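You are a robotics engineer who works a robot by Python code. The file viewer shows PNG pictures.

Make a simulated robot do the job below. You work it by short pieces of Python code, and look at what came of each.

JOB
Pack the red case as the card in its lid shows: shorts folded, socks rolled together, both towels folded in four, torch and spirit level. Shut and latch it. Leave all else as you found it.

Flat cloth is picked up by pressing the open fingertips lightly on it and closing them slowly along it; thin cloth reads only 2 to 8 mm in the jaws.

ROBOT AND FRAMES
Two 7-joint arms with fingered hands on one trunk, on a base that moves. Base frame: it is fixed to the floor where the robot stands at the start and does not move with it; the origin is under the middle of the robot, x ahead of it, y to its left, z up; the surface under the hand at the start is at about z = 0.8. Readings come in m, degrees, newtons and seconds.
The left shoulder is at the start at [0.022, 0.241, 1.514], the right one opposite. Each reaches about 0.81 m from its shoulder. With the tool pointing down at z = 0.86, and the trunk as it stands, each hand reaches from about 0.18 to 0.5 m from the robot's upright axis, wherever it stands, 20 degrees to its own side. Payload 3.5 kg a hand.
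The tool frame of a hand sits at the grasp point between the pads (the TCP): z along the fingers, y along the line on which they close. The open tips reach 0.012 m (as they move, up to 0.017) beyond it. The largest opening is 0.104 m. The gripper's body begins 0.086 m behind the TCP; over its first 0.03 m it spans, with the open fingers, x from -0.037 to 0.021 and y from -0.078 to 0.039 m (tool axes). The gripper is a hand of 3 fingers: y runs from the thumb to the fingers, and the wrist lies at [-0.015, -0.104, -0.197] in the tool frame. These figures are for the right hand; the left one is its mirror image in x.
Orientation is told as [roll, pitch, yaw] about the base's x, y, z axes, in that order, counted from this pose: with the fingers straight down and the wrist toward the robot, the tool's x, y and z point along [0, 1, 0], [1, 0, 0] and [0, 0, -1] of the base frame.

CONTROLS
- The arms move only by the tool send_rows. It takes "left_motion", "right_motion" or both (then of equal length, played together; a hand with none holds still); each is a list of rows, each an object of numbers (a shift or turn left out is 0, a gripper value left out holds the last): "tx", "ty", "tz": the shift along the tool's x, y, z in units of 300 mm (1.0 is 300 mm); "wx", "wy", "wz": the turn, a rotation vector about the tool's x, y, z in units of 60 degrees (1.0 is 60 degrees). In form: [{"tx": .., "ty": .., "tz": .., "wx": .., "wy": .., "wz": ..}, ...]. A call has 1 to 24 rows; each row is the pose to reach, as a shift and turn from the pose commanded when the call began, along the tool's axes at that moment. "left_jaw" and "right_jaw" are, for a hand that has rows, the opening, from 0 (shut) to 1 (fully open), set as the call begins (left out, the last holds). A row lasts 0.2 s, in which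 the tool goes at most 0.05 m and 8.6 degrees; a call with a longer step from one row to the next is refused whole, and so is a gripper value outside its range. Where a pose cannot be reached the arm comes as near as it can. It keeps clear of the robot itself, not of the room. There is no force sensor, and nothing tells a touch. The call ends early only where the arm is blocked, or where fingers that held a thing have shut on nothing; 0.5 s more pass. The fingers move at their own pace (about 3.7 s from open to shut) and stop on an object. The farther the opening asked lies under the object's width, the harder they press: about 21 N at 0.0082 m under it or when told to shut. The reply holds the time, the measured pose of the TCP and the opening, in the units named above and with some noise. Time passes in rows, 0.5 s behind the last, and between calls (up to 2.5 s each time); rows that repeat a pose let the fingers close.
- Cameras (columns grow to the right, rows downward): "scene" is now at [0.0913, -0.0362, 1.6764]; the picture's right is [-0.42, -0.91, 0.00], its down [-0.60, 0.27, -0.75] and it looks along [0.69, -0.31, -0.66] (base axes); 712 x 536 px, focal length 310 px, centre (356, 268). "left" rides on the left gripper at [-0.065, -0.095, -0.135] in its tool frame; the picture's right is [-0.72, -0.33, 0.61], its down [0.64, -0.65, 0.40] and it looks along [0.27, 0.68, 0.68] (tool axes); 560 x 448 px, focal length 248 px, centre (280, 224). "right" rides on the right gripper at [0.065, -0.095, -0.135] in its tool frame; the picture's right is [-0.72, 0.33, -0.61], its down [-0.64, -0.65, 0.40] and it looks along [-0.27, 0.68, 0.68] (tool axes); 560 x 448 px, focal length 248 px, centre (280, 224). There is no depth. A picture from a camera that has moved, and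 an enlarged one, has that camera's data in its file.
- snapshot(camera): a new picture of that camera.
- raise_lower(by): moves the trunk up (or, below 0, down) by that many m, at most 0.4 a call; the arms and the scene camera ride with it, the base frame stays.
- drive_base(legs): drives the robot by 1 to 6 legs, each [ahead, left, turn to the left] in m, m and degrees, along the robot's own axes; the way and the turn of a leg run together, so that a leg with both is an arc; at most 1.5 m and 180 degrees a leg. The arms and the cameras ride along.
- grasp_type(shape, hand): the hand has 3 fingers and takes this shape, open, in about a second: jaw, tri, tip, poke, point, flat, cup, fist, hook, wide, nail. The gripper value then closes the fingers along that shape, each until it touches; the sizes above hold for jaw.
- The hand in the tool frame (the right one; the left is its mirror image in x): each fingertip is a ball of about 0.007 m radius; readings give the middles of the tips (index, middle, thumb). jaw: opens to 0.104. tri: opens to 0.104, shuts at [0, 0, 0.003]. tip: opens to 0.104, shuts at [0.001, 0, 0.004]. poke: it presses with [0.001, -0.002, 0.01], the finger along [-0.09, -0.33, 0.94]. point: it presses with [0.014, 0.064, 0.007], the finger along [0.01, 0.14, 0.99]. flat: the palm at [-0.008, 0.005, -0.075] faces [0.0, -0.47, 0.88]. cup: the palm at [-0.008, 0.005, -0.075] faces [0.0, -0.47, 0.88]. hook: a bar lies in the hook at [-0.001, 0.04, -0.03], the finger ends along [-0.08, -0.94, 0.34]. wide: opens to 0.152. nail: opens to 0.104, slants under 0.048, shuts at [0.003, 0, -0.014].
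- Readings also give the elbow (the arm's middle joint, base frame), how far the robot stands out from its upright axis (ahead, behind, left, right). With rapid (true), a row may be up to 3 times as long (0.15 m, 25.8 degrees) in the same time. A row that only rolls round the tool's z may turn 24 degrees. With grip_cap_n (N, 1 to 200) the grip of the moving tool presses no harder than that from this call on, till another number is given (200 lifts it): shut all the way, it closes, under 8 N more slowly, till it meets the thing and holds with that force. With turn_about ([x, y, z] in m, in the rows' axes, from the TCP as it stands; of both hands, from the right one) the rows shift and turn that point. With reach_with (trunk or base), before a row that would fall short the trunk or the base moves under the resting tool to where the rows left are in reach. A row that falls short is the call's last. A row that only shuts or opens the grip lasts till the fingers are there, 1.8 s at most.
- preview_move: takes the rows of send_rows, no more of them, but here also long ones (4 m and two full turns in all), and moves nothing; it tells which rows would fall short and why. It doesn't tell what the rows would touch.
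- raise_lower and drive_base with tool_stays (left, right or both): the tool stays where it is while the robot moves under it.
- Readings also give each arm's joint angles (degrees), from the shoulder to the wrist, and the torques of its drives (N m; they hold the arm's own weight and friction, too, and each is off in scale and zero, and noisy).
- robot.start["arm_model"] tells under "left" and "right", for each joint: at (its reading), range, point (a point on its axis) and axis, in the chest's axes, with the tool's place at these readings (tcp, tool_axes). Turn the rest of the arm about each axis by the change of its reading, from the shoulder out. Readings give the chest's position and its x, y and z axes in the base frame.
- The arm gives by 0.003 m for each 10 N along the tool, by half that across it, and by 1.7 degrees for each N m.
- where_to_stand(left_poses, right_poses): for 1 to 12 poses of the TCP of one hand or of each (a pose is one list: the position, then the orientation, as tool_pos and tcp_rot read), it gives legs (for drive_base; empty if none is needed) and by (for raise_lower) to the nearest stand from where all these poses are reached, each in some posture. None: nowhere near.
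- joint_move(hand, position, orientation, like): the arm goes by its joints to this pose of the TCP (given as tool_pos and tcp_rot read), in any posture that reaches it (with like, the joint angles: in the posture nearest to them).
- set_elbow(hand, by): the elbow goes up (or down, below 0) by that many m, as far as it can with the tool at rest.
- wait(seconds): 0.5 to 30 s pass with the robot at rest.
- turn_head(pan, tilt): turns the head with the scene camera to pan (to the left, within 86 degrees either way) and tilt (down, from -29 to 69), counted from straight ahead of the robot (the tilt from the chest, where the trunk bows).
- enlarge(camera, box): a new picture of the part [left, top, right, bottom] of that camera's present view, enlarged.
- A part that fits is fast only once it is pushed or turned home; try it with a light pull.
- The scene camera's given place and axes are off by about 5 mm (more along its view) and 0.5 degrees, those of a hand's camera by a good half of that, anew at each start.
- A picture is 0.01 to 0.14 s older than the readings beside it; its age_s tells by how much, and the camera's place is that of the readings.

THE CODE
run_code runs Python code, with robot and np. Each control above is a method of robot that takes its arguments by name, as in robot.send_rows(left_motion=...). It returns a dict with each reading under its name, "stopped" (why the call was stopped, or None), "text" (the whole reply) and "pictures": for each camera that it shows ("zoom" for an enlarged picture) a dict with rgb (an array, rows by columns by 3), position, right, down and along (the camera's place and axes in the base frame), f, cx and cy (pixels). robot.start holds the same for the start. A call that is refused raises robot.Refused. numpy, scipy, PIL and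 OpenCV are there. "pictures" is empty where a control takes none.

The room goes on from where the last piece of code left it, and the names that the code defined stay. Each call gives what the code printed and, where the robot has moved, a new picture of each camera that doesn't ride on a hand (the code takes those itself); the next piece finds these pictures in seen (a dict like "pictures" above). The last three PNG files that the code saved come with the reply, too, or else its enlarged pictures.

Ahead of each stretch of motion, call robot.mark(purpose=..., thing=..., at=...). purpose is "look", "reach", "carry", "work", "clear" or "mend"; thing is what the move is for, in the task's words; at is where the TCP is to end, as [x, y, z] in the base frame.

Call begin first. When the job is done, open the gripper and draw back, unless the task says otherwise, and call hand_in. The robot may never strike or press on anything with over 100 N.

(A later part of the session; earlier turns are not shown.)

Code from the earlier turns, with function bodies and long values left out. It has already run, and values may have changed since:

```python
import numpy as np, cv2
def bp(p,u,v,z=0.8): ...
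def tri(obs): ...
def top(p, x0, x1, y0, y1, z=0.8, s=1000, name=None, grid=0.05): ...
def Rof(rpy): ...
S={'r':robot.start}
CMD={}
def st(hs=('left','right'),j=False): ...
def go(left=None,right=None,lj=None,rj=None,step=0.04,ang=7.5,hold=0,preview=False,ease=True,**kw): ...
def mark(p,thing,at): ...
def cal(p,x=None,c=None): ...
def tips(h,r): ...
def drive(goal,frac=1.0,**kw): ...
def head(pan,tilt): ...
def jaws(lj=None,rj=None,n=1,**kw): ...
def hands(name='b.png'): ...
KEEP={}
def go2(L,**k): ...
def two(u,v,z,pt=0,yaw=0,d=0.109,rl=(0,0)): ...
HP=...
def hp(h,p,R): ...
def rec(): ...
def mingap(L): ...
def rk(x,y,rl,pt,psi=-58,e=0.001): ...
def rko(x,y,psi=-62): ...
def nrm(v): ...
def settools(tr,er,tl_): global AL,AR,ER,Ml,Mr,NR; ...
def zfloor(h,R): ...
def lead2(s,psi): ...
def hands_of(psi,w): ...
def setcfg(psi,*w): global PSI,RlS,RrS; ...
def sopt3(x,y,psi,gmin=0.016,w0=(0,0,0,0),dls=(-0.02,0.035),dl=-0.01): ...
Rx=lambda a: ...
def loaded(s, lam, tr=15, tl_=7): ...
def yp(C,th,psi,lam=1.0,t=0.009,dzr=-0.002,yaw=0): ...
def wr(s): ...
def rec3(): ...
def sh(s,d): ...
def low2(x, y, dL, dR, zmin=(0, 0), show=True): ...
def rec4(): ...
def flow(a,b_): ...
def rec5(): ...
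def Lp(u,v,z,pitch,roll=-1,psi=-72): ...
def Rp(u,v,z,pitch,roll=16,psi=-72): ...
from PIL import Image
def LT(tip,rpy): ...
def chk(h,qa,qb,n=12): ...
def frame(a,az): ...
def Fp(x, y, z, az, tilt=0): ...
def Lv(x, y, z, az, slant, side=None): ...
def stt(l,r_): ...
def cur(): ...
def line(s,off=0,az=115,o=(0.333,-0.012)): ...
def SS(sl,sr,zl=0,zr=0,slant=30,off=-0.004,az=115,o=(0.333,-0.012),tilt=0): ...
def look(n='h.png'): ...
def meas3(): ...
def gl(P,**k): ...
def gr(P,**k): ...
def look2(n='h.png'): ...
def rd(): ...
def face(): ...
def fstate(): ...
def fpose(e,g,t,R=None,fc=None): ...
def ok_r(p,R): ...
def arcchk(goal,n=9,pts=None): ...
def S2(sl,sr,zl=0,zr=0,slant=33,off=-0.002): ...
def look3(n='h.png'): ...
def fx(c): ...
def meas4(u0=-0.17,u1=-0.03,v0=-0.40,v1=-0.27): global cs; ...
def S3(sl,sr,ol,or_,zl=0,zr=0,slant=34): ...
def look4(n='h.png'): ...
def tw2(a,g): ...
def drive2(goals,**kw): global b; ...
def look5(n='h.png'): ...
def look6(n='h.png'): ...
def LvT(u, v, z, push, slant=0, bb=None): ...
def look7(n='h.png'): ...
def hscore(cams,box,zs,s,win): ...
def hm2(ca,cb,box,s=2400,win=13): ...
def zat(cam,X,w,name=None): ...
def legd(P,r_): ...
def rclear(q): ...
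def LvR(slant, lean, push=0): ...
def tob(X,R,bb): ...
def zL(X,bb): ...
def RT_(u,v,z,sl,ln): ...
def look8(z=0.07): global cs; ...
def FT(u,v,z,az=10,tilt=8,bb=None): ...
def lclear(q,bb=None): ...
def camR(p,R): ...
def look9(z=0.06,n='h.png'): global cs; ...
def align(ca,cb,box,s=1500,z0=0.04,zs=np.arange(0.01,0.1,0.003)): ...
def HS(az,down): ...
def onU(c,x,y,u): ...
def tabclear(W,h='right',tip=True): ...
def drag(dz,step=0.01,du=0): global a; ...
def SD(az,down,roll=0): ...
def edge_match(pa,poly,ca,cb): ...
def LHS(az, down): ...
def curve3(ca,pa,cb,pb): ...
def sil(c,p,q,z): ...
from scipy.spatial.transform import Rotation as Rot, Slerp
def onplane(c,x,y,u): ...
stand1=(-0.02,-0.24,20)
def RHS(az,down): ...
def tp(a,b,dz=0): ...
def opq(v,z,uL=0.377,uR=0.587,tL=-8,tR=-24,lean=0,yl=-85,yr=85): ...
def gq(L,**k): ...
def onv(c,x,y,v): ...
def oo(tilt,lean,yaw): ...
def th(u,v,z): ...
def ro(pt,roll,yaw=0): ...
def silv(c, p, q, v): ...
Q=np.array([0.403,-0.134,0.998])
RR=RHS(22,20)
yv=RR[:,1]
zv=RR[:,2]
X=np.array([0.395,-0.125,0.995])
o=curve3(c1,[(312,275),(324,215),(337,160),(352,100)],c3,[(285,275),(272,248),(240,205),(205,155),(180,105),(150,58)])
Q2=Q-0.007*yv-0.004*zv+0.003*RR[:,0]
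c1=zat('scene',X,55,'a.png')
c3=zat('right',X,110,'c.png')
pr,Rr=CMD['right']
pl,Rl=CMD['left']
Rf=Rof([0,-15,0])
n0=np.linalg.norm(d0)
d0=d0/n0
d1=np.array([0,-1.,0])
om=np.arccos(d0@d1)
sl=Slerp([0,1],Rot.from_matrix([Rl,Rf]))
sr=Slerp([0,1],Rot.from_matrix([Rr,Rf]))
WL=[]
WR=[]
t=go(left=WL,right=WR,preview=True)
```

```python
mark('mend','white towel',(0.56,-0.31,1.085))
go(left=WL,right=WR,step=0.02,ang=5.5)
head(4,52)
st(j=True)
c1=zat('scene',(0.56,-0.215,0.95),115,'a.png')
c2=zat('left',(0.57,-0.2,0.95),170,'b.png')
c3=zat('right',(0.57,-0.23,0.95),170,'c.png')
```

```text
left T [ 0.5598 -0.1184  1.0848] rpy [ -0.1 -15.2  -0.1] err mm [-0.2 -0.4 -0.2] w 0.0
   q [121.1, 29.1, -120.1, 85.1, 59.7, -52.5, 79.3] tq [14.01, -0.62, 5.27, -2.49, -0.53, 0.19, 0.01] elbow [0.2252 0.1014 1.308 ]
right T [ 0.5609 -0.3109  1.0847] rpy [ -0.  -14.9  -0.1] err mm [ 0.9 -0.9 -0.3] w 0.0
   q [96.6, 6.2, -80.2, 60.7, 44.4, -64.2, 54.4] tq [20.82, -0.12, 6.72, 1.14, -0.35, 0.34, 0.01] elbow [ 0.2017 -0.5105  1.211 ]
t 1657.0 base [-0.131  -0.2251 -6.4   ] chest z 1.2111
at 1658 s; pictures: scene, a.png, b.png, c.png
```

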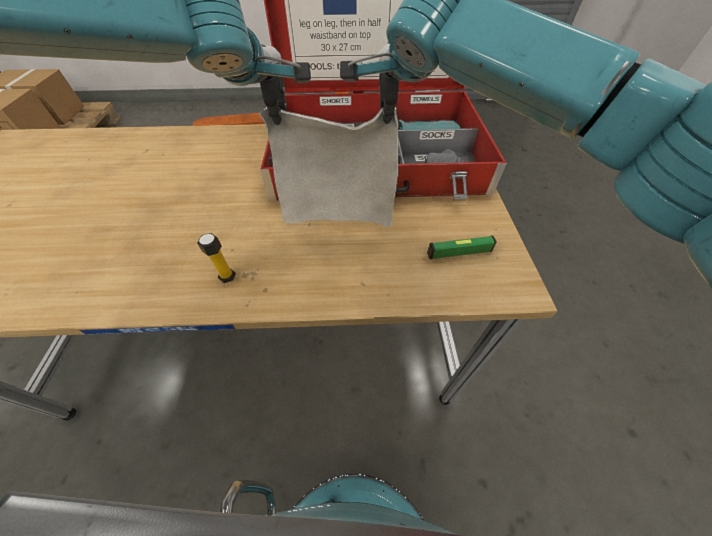

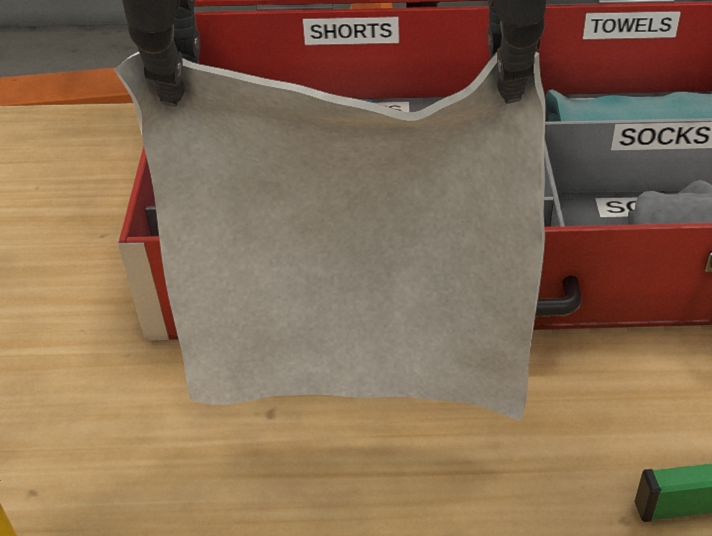

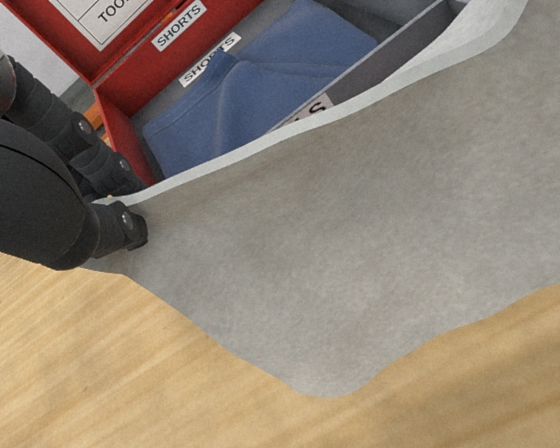

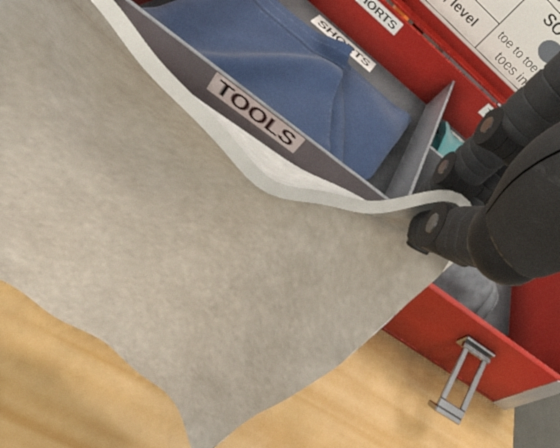

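```python
L=[(0.578,-0.218,1.060,-15,0,0.102),(0.56,-0.218,1.036,-15,0,0.104),(0.52,-0.218,1.003,-15,0,0.104),(0.47,-0.218,0.967,-15,0,0.104),(0.425,-0.218,0.937,-12,0,0.104),(0.385,-0.218,0.922,-10,0,0.104)]
t=go2(L,preview=True);print(t);assert 'every row' in t
mark('work','white towel',(0.385,-0.322,0.922))
go2(L,step=0.018)
st(j=True)
c1=zat('scene',(0.50,-0.215,0.83),110,'a.png')
c2=zat('left',(0.56,-0.2,0.805),130,'b.png')
c3=zat('right',(0.56,-0.22,0.805),130,'c.png')
```

```text
every row is in reach
left T [ 0.3847 -0.1147  0.922 ] rpy [ -0.1 -10.1  -0. ] err mm [-0.3 -0.7  0. ] w 0.0
   q [105.4, 38.5, -123.4, 122.6, 29.7, -72.6, 111.3] tq [10.91, 1.42, 4.41, -0.17, -0.46, -0.84, -0.06] elbow [0.2234 0.1467 1.229 ]
right T [ 0.3853 -0.3215  0.921 ] rpy [  0.2 -10.   -0.1] err mm [ 0.3  0.5 -1. ] w 0.0
   q [78.1, 24.8, -89.7, 107.9, 24.7, -79.1, 82.7] tq [16.65, 2.25, 7.71, 1.49, -0.47, -0.38, -0.15] elbow [ 0.1583 -0.6016  1.116 ]
t 1662.3 base [-0.131  -0.2251 -6.4   ] chest z 1.211
at 1662 s; pictures: scene, a.png, b.png, c.png
```

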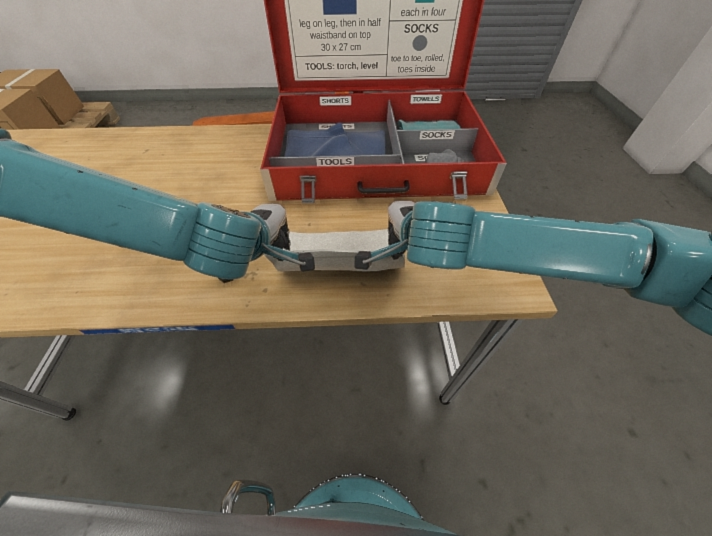

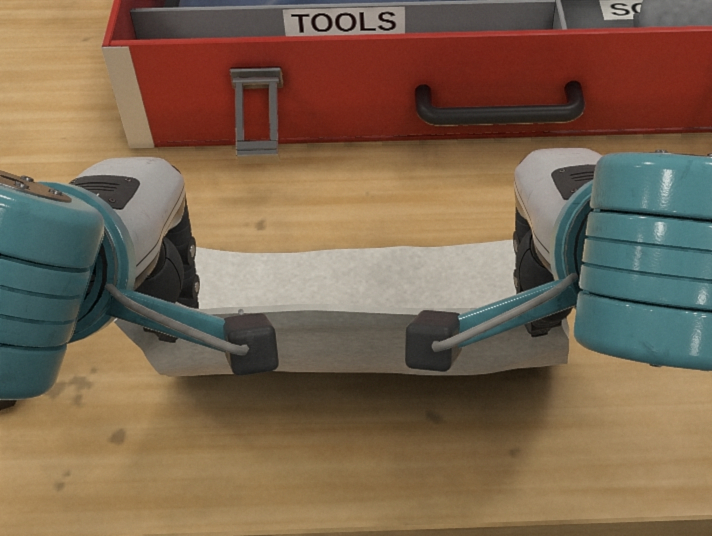

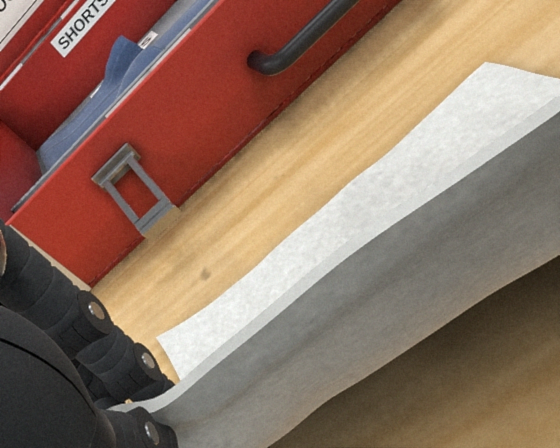

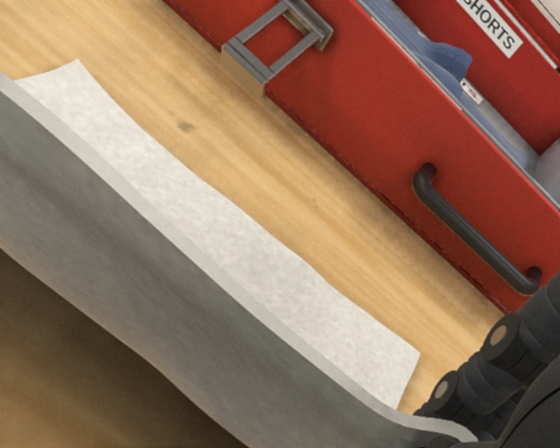

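```python
CL,e1=tri([(c2,156,338),(c3,77,59)]);CR,e2=tri([(c2,487,62),(c3,419,352)]);print(CL,CR,e1,e2)
vl=CL[1]-0.028;vr=CR[1]+0.019;vc=(vl+vr)/2;dd=min((vl-vr)/2,0.105)
ul=CL[0]-0.022;ur=CR[0]-0.025;uc=(ul+ur)/2;yw=np.degrees(np.arctan2(ur-ul,2*dd))
print(vc,dd,uc,yw)
assert 0.5<uc<0.54 and abs(vc+0.22)<0.02 and abs(yw)<4
L=[(0.425,-0.218+(vc+0.218)*0.2,0.917,-10,yw*0.2,0.104),(uc-0.066,-0.218+(vc+0.218)*0.5,0.899,-9,yw*0.5,dd),(uc-0.035,vc,0.873,-8,yw*0.8,dd),(uc-0.013,vc,0.846,-7,yw,dd),(uc,vc,0.823,-6,yw,dd)]
t=go2(L,preview=True);print(t);assert 'every row' in t
mark('work','white towel',(ur,vr,0.823))
go2(L,step=0.014)
mark('clear','white towel',(0.52,-0.33,0.90))
L=[(uc+0.011,vc,0.826,-11,yw,dd)]
t=go2(L,preview=True);print(t)
go2(L,lj=0.026,rj=0.026,step=0.0025,ease=False,hold=1)
WL=[two(uc+0.013,vc,0.85,-12,yw,dd)[0],(np.array([0.50,-0.10,0.93]),[0,-18,-12]),(np.array([0.44,-0.05,1.01]),[0,-28,-35])]
WR=[two(uc+0.013,vc,0.85,-12,yw,dd)[1],(np.array([0.51,-0.32,0.90]),[0,-12,15]),(np.array([0.47,-0.29,0.92]),[0,-10,45])]
go(left=WL,right=WR,step=0.028)
st(j=True)
c1=zat('scene',(0.49,-0.215,0.81),85,'a.png')
c2=zat('left',(0.49,-0.215,0.81),130,'b.png')
c3=zat('right',(0.49,-0.22,0.81),190,'c.png')
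```

```text
[ 0.551  -0.0859  0.8073] [ 0.5446 -0.3389  0.8113] [array([-0.2, -0.2]), array([-0.2,  0.2])] [array([-0.6, -0.6]), array([-0.5,  0.5])]
-0.21691213989489103 0.10299828277872405 0.5243098791202775 -2.5923461506953944
every row is in reach
every row is in reach
left T [ 0.4391 -0.0507  1.0097] rpy [  0.1 -28.  -35.1] err mm [-0.9 -0.7 -0.3] w 0.026
   q [116.4, 67.3, -128.3, 116.6, 12.8, -17.5, 82.0] tq [9.5, -2.31, 5.57, -0.36, -0.08, 0.23, -0.01] elbow [0.12  0.259 1.238]
right T [ 0.4702 -0.2906  0.9196] rpy [  0.1 -10.   44.9] err mm [ 0.2 -0.6 -0.4] w 0.0252
   q [87.5, 19.9, -96.7, 72.8, 80.6, -31.0, 5.0] tq [18.92, -0.22, 8.3, 1.15, 0.03, 0.46, 0.01] elbow [ 0.1792 -0.5794  1.157 ]
t 1670.6 base [-0.131  -0.2251 -6.4   ] chest z 1.2114
at 1671 s; pictures: scene, a.png, b.png, c.png
```

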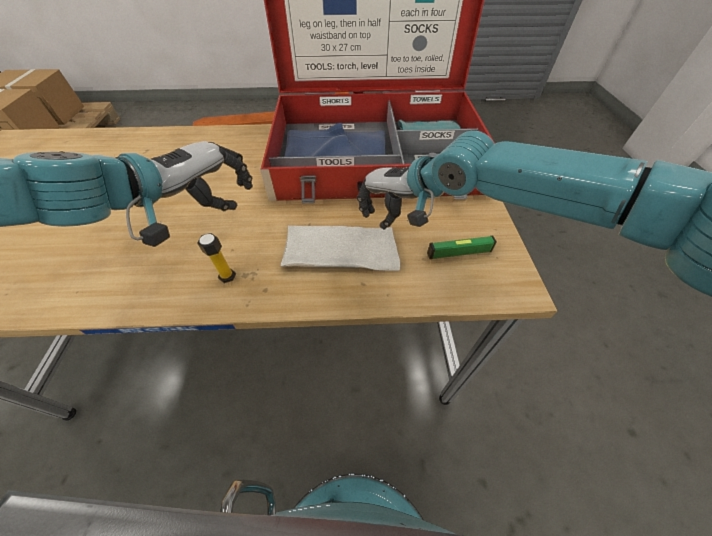

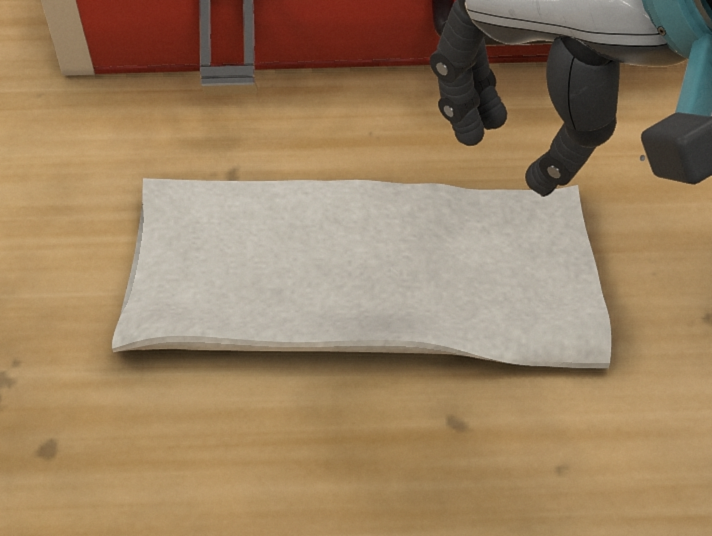

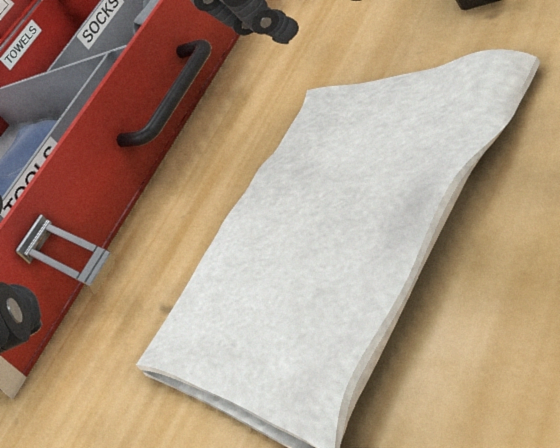

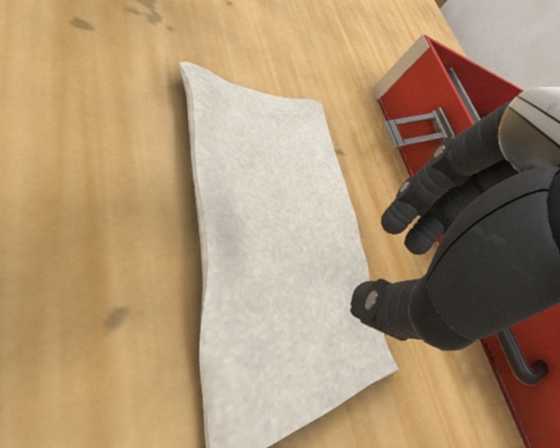

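```python
FL,_=tri([(c1,143,179),(c2,137,364),(c3,321,102)]);FR,_2=tri([(c1,579,186),(c2,307,89),(c3,397,370)]);NL,_3=tri([(c1,113,350),(c3,180,63)]);NR,_4=tri([(c1,610,364),(c2,538,58)])
print(FL,FR,NL,NR,_,_2,_3,_4)
print(bp(c1,350,348,0.815),bp(c1,350,180,0.808),bp(c1,597,270,0.812),bp(c1,133,270,0.81))
mark('reach','white towel',(0.484,-0.21,0.815))
drive(stand1,tool_stays='right')
head(-15,58)
st(j=True)
c1=zat('scene',(0.49,-0.215,0.81),100,'a.png')
c3=zat('right',(0.49,-0.22,0.81),190,'c.png')
```

```text
[ 0.5611 -0.0897  0.8152] [ 0.5457 -0.3404  0.8161] [ 0.4378 -0.0859  0.8139] [ 0.4205 -0.3449  0.8089] [array([ 0.3, -0.5]), array([-3.4, -2. ]), array([-2.5,  0.7])] [array([-1.3, -0. ]), array([-1.6, -0.6]), array([-1.3,  1.8])] [array([-1.2, -3.1]), array([-2.2,  1.1])] [array([-0.4,  2.2]), array([-2.5, -0.9])]
[ 0.4321 -0.2102  0.815 ] [ 0.5633 -0.2091  0.808 ] [ 0.4846 -0.3451  0.812 ] [ 0.4948 -0.09    0.81  ]
left T [0.4094 0.174  1.0099] rpy [  0.  -28.   -8.4] err mm [0. 0. 0.] w 0.026
right T [ 0.4682 -0.2881  0.9205] rpy [  0.1 -10.2  45.4] err mm [0. 0. 0.] w 0.0252
t 1674.8 base [-0.0249 -0.2405 20.1   ] chest z 1.2119
left T [0.4095 0.1736 1.01  ] rpy [  0.1 -28.   -8.4] err mm [ 0.1 -0.4  0.1] w 0.026
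   q [116.4, 67.2, -128.3, 116.4, 13.0, -17.5, 82.0] tq [9.12, -2.31, 5.8, -0.1, -0.16, 0.16, 0.03] elbow [-0.014   0.3072  1.238 ]
right T [ 0.4683 -0.2885  0.9204] rpy [  0.1 -10.2  45.4] err mm [ 0.1 -0.3 -0.1] w 0.0252
   q [76.4, 70.8, -92.7, 131.0, 30.9, -44.5, 57.5] tq [9.87, 2.95, 6.98, 2.24, -0.21, 0.31, 0.02] elbow [ 0.3214 -0.6619  1.164 ]
t 1676.0 base [-0.0249 -0.2405 20.1   ] chest z 1.2119
at 1676 s; pictures: scene, a.png, c.png
```

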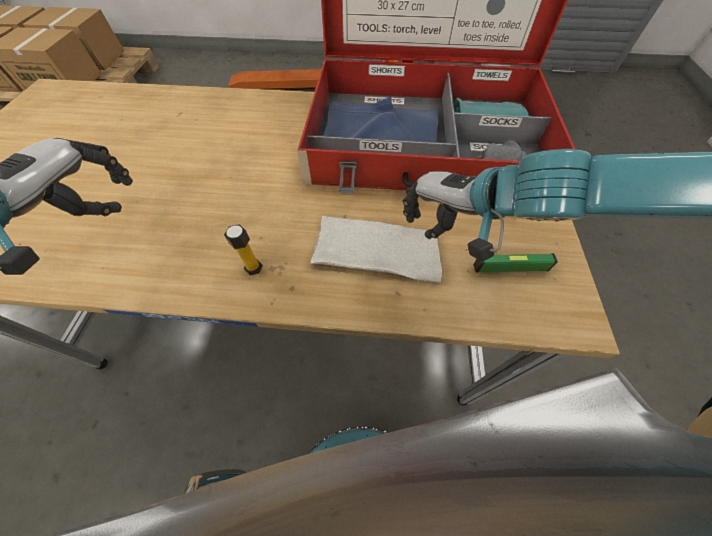

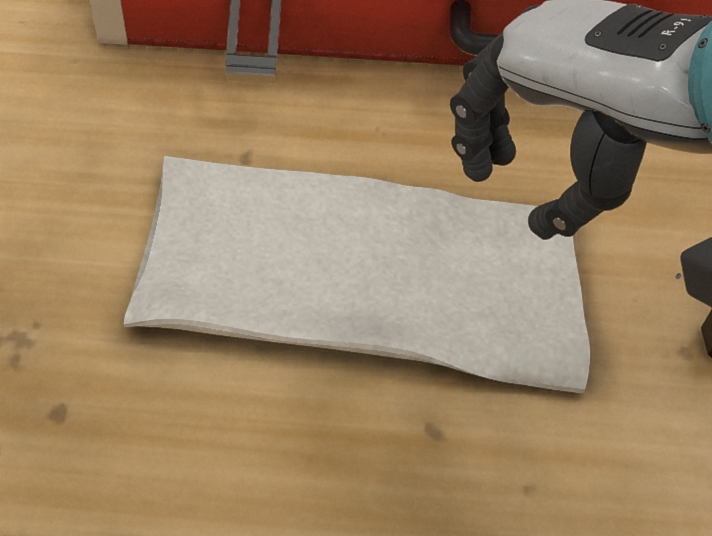

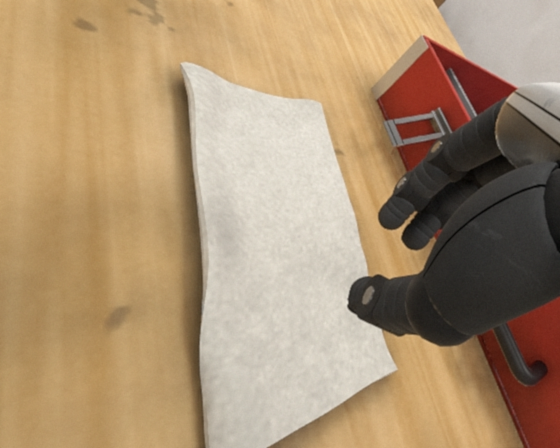

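```python
st('lr') if False else None
```

```text
at 1676 s; pictures: none, as the robot has not moved
```

```python
c=cal({**robot.snapshot(camera='scene')['pictures']['scene'],'cam':'scene'})
Image.fromarray(c['rgb']).save('a.png')
z=zat('scene',np.array([0.49,-0.22,0.81]),110,'z.png')
top(z,0.35,0.65,-0.42,-0.02,z=0.808,s=2000,name='t.png')
st(j=True)
```

```text
left T [0.4095 0.1736 1.01  ] rpy [  0.1 -28.   -8.4] err mm [ 0.1 -0.4  0.1] w 0.026
   q [116.4, 67.2, -128.3, 116.4, 13.0, -17.5, 82.0] tq [9.12, -2.31, 5.8, -0.1, -0.16, 0.16, 0.03] elbow [-0.014   0.3072  1.238 ]
right T [ 0.4683 -0.2885  0.9204] rpy [  0.1 -10.2  45.4] err mm [ 0.1 -0.3 -0.1] w 0.0252
   q [76.4, 70.8, -92.7, 131.0, 30.9, -44.5, 57.5] tq [9.87, 2.95, 6.98, 2.24, -0.21, 0.31, 0.02] elbow [ 0.3214 -0.6619  1.164 ]
t 1676.0 base [-0.0249 -0.2405 20.1   ] chest z 1.2119
at 1676 s; pictures: a.png, z.png, t.png
```

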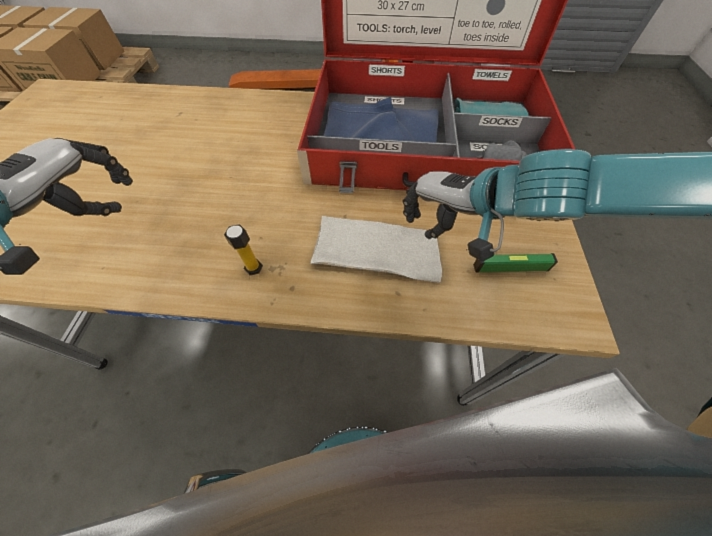

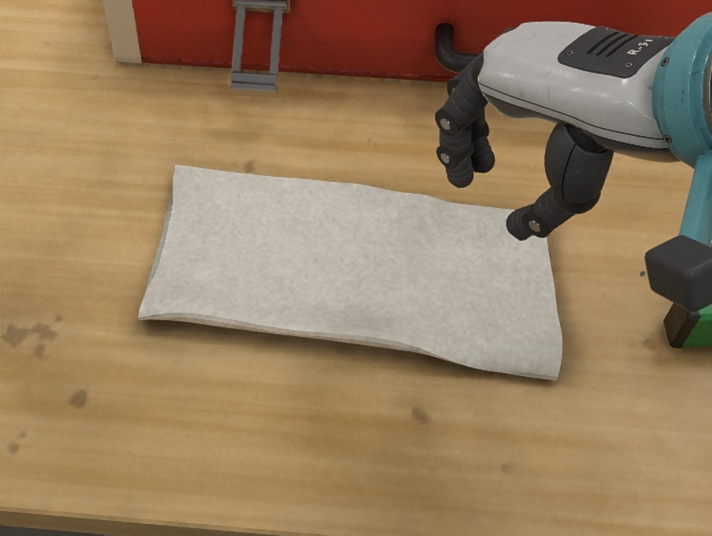

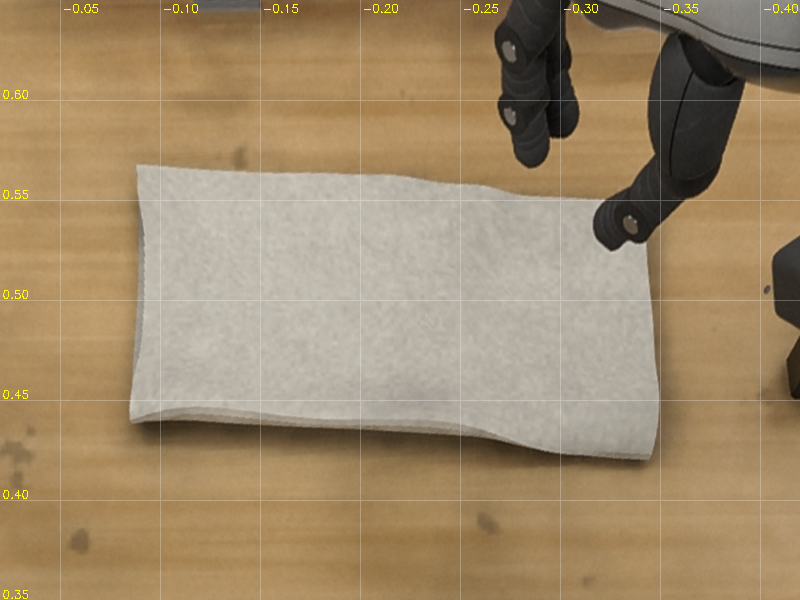

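```python
P=np.array([0.493,-0.215,0.8155])
mark('reach','white towel',P)
print(go(right=[((0.487,-0.235,0.885),[0,-3,75]),((0.493,-0.215,0.84),[0,0,87])],rj=0.10,preview=True))
r=go(right=[((0.487,-0.235,0.885),[0,-3,75]),((0.493,-0.215,0.84),[0,0,87])],rj=0.10,step=0.015,ang=5,hold=2)
st(('right',),j=True)
print(tips('right',S['r']))
z=zat('scene',np.array([0.49,-0.22,0.83]),110,'z.png')
hands('b.png')
```

```text
every row is in reach
right T [ 0.4923 -0.2149  0.8401] rpy [ 0.1 -0.2 87.2] err mm [-0.7  0.1  0.1] w 0.0979
   q [83.4, 45.8, -103.6, 93.1, 96.9, -32.8, -28.7] tq [15.53, 0.8, 7.97, 1.18, 0.23, 0.3, 0.03] elbow [ 0.3922 -0.552   1.149 ]
t 1678.7 base [-0.0249 -0.2406 20.1   ] chest z 1.2121
[[ 0.4893 -0.1622  0.8347]
 [ 0.5061 -0.1585  0.8368]
 [ 0.4899 -0.2734  0.8375]]
at 1679 s; pictures: scene, z.png, b.png
```

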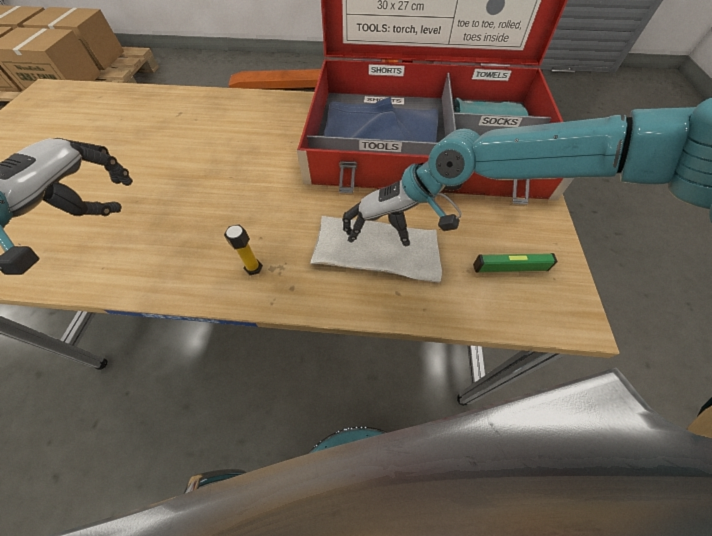

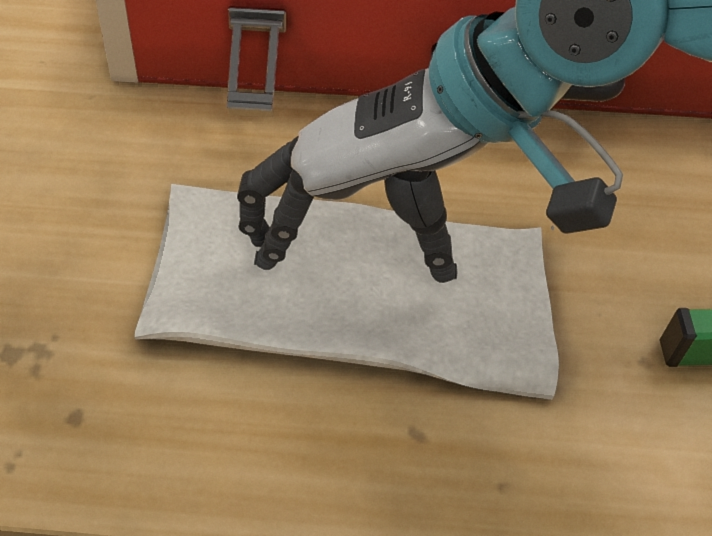

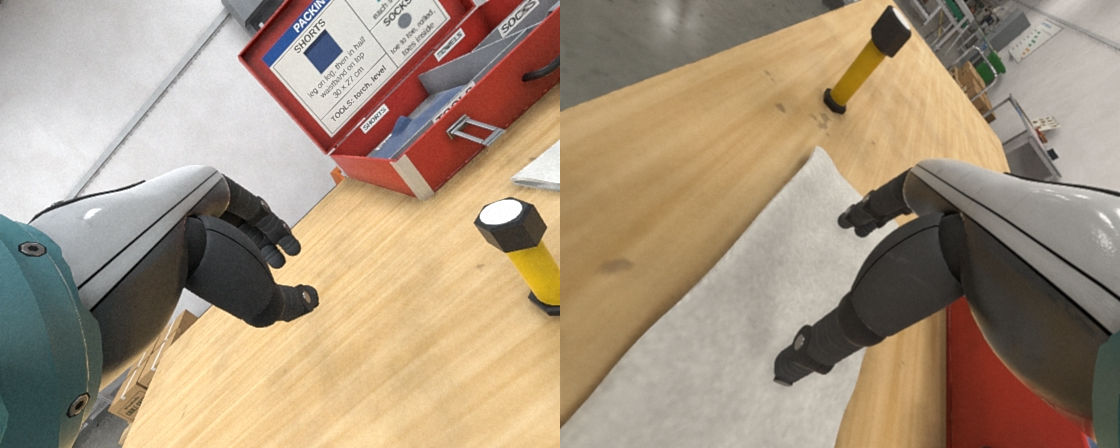

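```python
go(right=[((0.4935,-0.215,0.8152),[0,0,87])],step=0.006,hold=1)
st(('right',),j=True); print(tips('right',S['r']))
mark('work','white towel',(0.4935,-0.215,0.8152))
jaws(rj=0.0,n=20,grip_cap_n=17)
st(('right',),j=True); print(tips('right',S['r']))
z=zat('scene',np.array([0.49,-0.22,0.83]),90,'z.png')
hands('b.png')
```

```text
right T [ 0.4935 -0.2149  0.8168] rpy [ 0.  -0.4 87.1] err mm [-0.   0.1  1.6] w 0.0979
   q [80.0, 44.4, -103.0, 89.9, 97.3, -31.0, -31.6] tq [14.13, 0.93, 6.14, 1.11, 0.11, 0.17, 0.01] elbow [ 0.3913 -0.5467  1.135 ]
t 1680.6 base [-0.0249 -0.2405 20.1   ] chest z 1.2121
[[ 0.4893 -0.1558  0.814 ]
 [ 0.5073 -0.1585  0.8137]
 [ 0.4909 -0.2735  0.814 ]]
right T [ 0.4952 -0.2141  0.8203] rpy [-0.3 -0.5 87. ] err mm [1.7 0.9 5.1] w 0.0122
   q [80.4, 44.5, -102.9, 90.1, 97.1, -31.0, -31.3] tq [10.22, 0.85, 2.5, 1.38, 0.15, -0.37, 0.06] elbow [ 0.3913 -0.5467  1.136 ]
t 1689.1 base [-0.0249 -0.2405 20.1   ] chest z 1.2121
[[ 0.491  -0.1858  0.816 ]
 [ 0.5016 -0.2054  0.8125]
 [ 0.4898 -0.2258  0.8172]]
at 1689 s; pictures: scene, z.png, b.png
```

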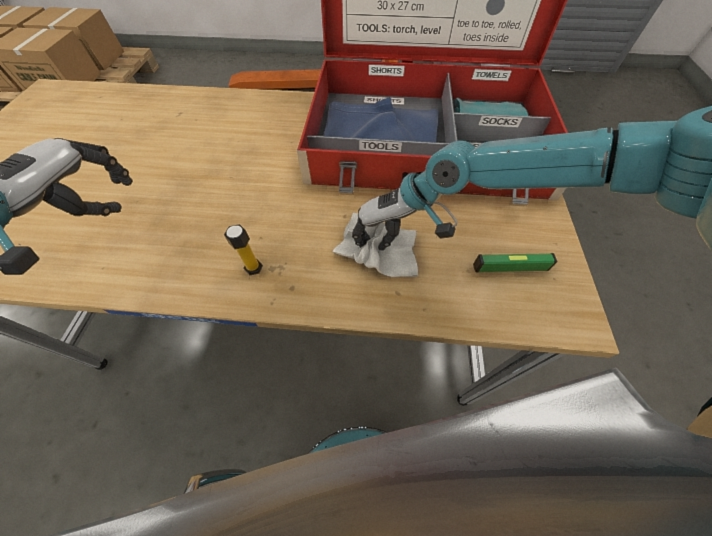

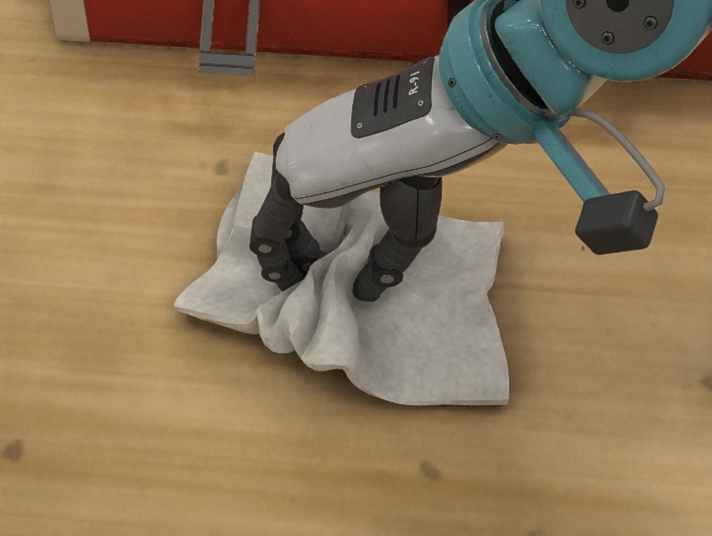

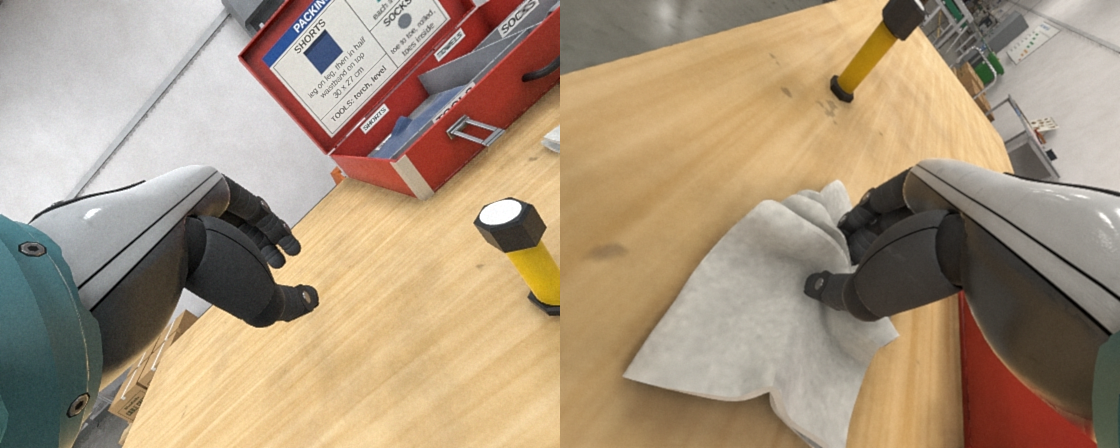

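```python
z=zat('scene',np.array([0.48,-0.21,0.825]),55,'z.png')
z2=zat('right',np.array([0.47,-0.205,0.825]),110,'z2.png')
```

```text
at 1689 s; pictures: z.png, z2.png
```

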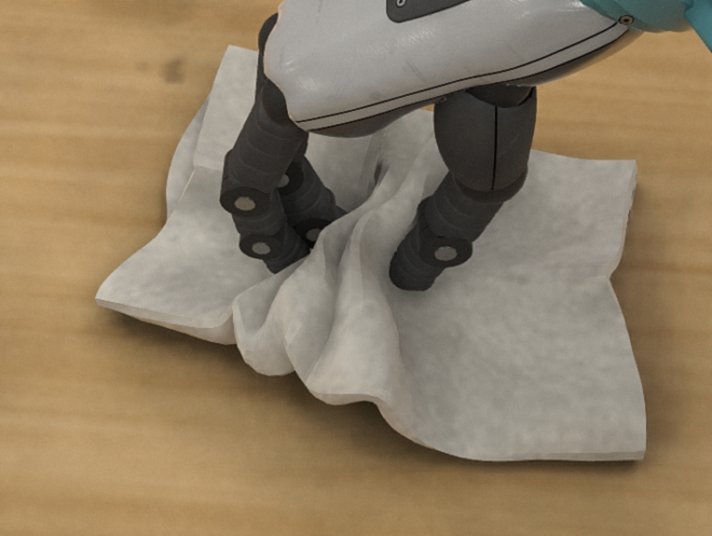

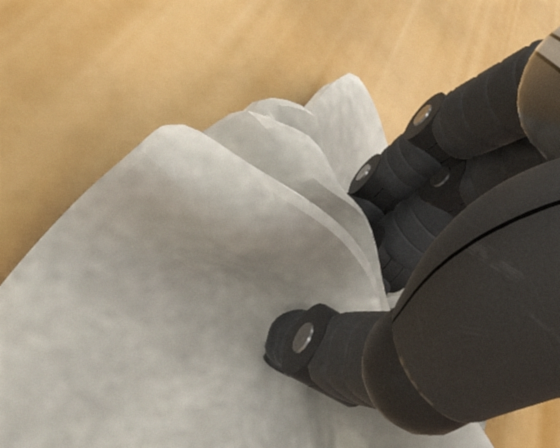

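```python
mark('mend','white towel',(0.4935,-0.215,0.816))
go(right=[((0.4935,-0.215,0.8165),[0,0,87])],rj=0.102,hold=17)
st(('right',),j=True); print(tips('right',S['r']))
z=zat('scene',np.array([0.49,-0.22,0.83]),90,'z.png')
top(z,0.35,0.65,-0.42,-0.02,z=0.808,s=2000,name='t.png')
a,b=hands('b.png')
```

```text
right T [ 0.4933 -0.2154  0.8173] rpy [ 0.  -0.3 87.1] err mm [-0.2 -0.4  0.8] w 0.0941
   q [80.1, 44.5, -103.1, 90.1, 97.2, -31.0, -31.4] tq [14.51, 1.34, 6.4, 1.51, 0.15, 0.17, 0.05] elbow [ 0.3911 -0.5477  1.135 ]
t 1693.1 base [-0.0249 -0.2405 20.1   ] chest z 1.2121
[[ 0.4906 -0.1571  0.8144]
 [ 0.5071 -0.1581  0.8136]
 [ 0.4909 -0.2707  0.815 ]]
at 1694 s; pictures: scene, z.png, t.png, b.png
```

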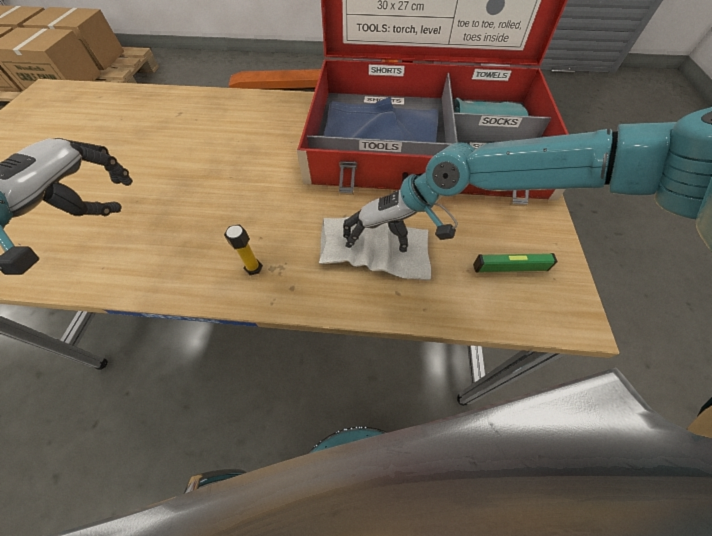

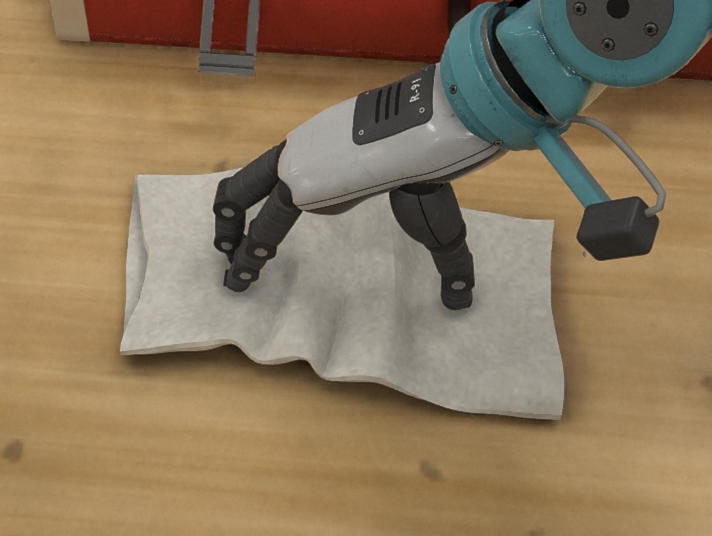

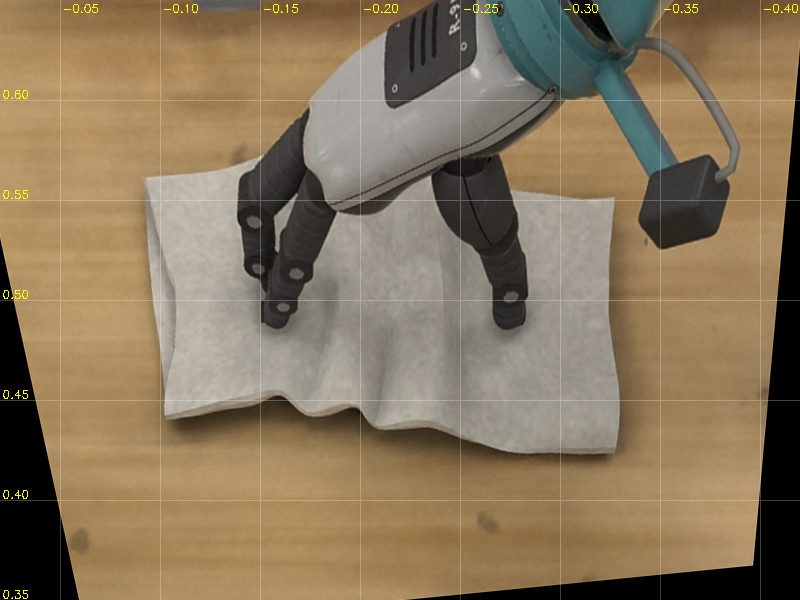

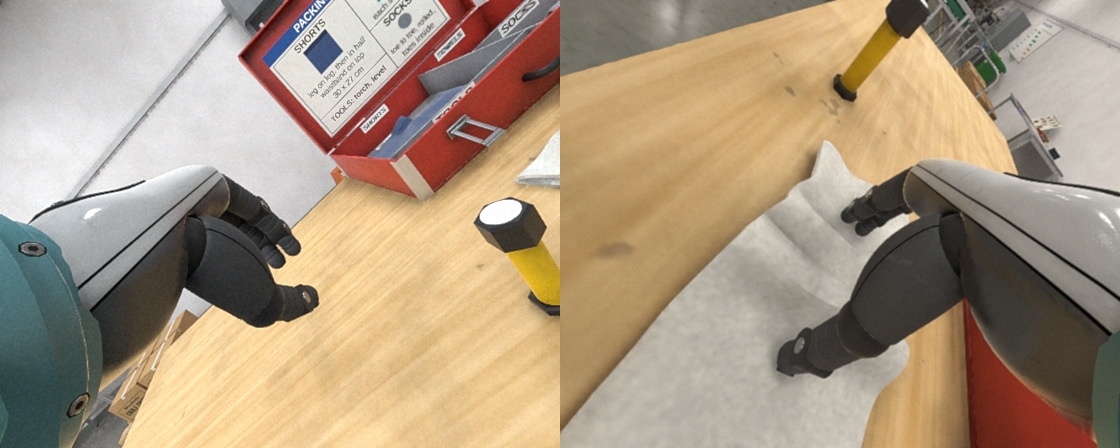

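```python
yv=Rof([0,0,87])[:,1]
p0=np.array([0.4935,-0.215,0.8160])
go(right=[(p0+[0,0,0.0058],[0,6,87]),(p0+[0,0,0.0058]+0.036*yv,[0,6,87])],step=0.007,ang=3,hold=1)
st(('right',)); print(tips('right',S['r']))
go(right=[(p0+[0,0,0.022]+0.036*yv,[0,3,87]),(p0+[0,0,0.028]+0.022*yv,[0,0,87])],step=0.01,ang=3)
z=zat('scene',np.array([0.49,-0.2,0.83]),90,'z.png')
top(z,0.35,0.65,-0.40,0.0,z=0.808,s=2000,name='t.png')
a,b=hands('b.png')
```

```text
right T [ 0.4954 -0.1789  0.8233] rpy [-0.2  5.7 87. ] err mm [0.  0.2 1.5] w 0.0958
t 1698.2 base [-0.0249 -0.2405 20.1   ] chest z 1.2121
[[ 0.4919 -0.1313  0.8131]
 [ 0.5089 -0.1231  0.8139]
 [ 0.4921 -0.2376  0.8281]]
at 1700 s; pictures: scene, z.png, t.png, b.png
```

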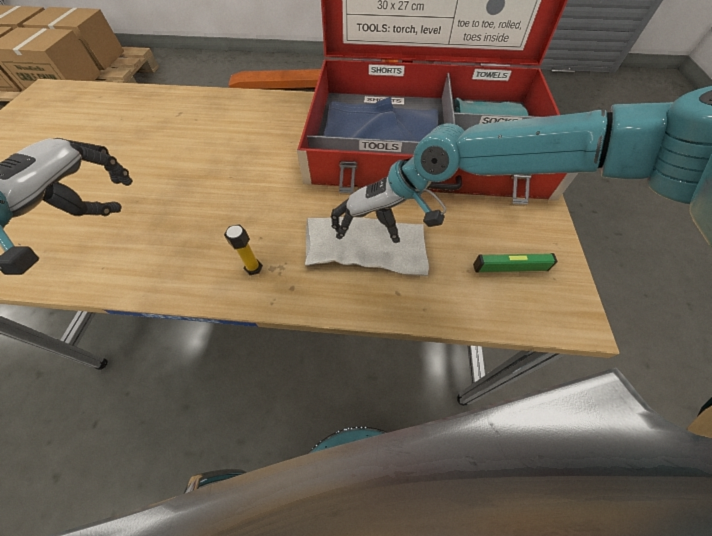

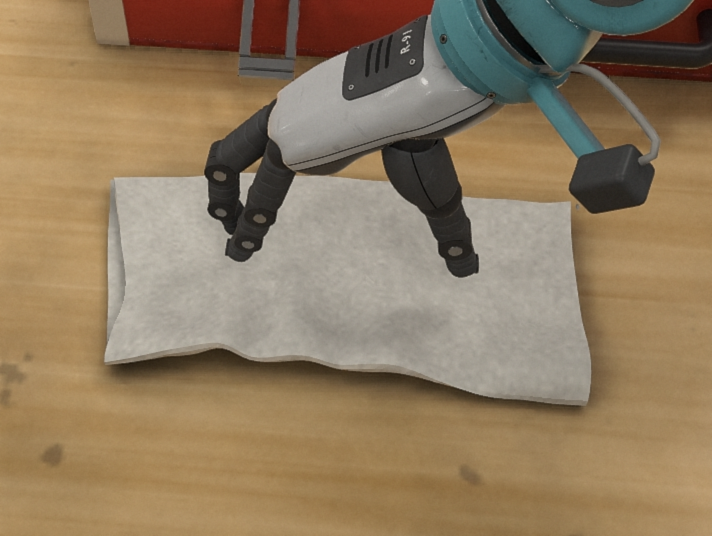

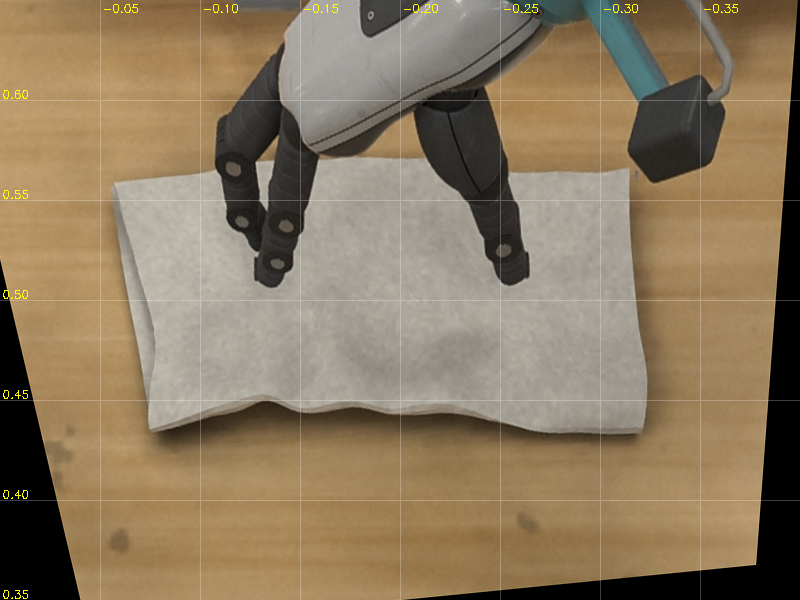

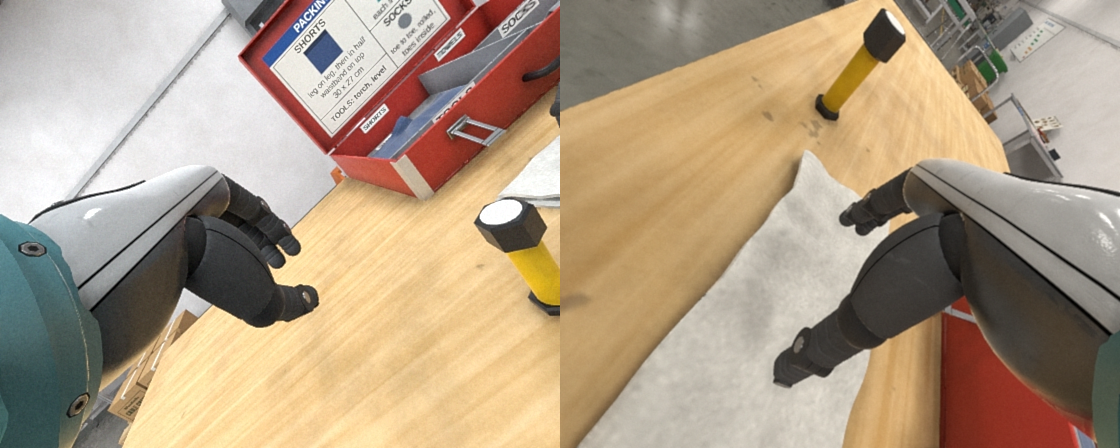

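```python
print(S['r']['text'][:2500])
c0=robot.start['pictures']['scene'] if 'pictures' in robot.start else robot.start['scene']
Image.fromarray(c0['rgb']).save('a.png')
print(list(KEEP.keys()))
```

```text
t: 1699.6
left_tool_pos: [0.3658, 0.2531, 1.01]
left_tcp_rot: [0.1, -28.0, 3.3]
left_width: 0.026
left_shape: jaw
left_fingertips: [[-0.0064, 0.0195, 0.0036], [0.0106, 0.0201, 0.0037], [0.0005, -0.0207, 0.0024]]
left_joint angles: [116.4, 67.2, -128.3, 116.4, 13.0, -17.5, 82.0]
left_joint torques: [9.14, -2.62, 5.76, -0.14, -0.15, 0.13, 0.04]
left_elbow: [-0.077, 0.298, 1.238]
right_tool_pos: [0.5235, -0.089, 0.8438]
right_tcp_rot: [0.0, 0.1, 98.7]
right_width: 0.0972
right_shape: jaw
right_fingertips: [[0.0061, 0.0553, 0.0038], [-0.0112, 0.0586, 0.0041], [0.0002, -0.059, 0.0011]]
right_joint angles: [84.0, 42.2, -103.2, 91.1, 95.3, -33.6, -25.5]
right_joint torques: [16.88, 0.29, 7.47, 1.6, 0.17, 0.32, 0.05]
right_elbow: [0.499, -0.442, 1.1479]
right joints allow a turn about the tool's z of: [0.0, -110.0]
trunk travel left (down, up): [-0.306, 0.448]
robot x, y, heading: [0.0244, -0.2406, 31.8]
stands out: [0.6, 0.24, 0.58, 0.49]
chest position: [0.0599, -0.2172, 1.212]
chest axes: [[0.8435, 0.5229, -0.1225], [-0.5269, 0.8499, 0.0], [0.1042, 0.0646, 0.9925]]
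head pan, tilt: [-15.0, 58.0]
['tools_a', 'latchL_a', 'latchR_a', 'card', 'right_a', 'teal_a']
at 1700 s; pictures: a.png
```

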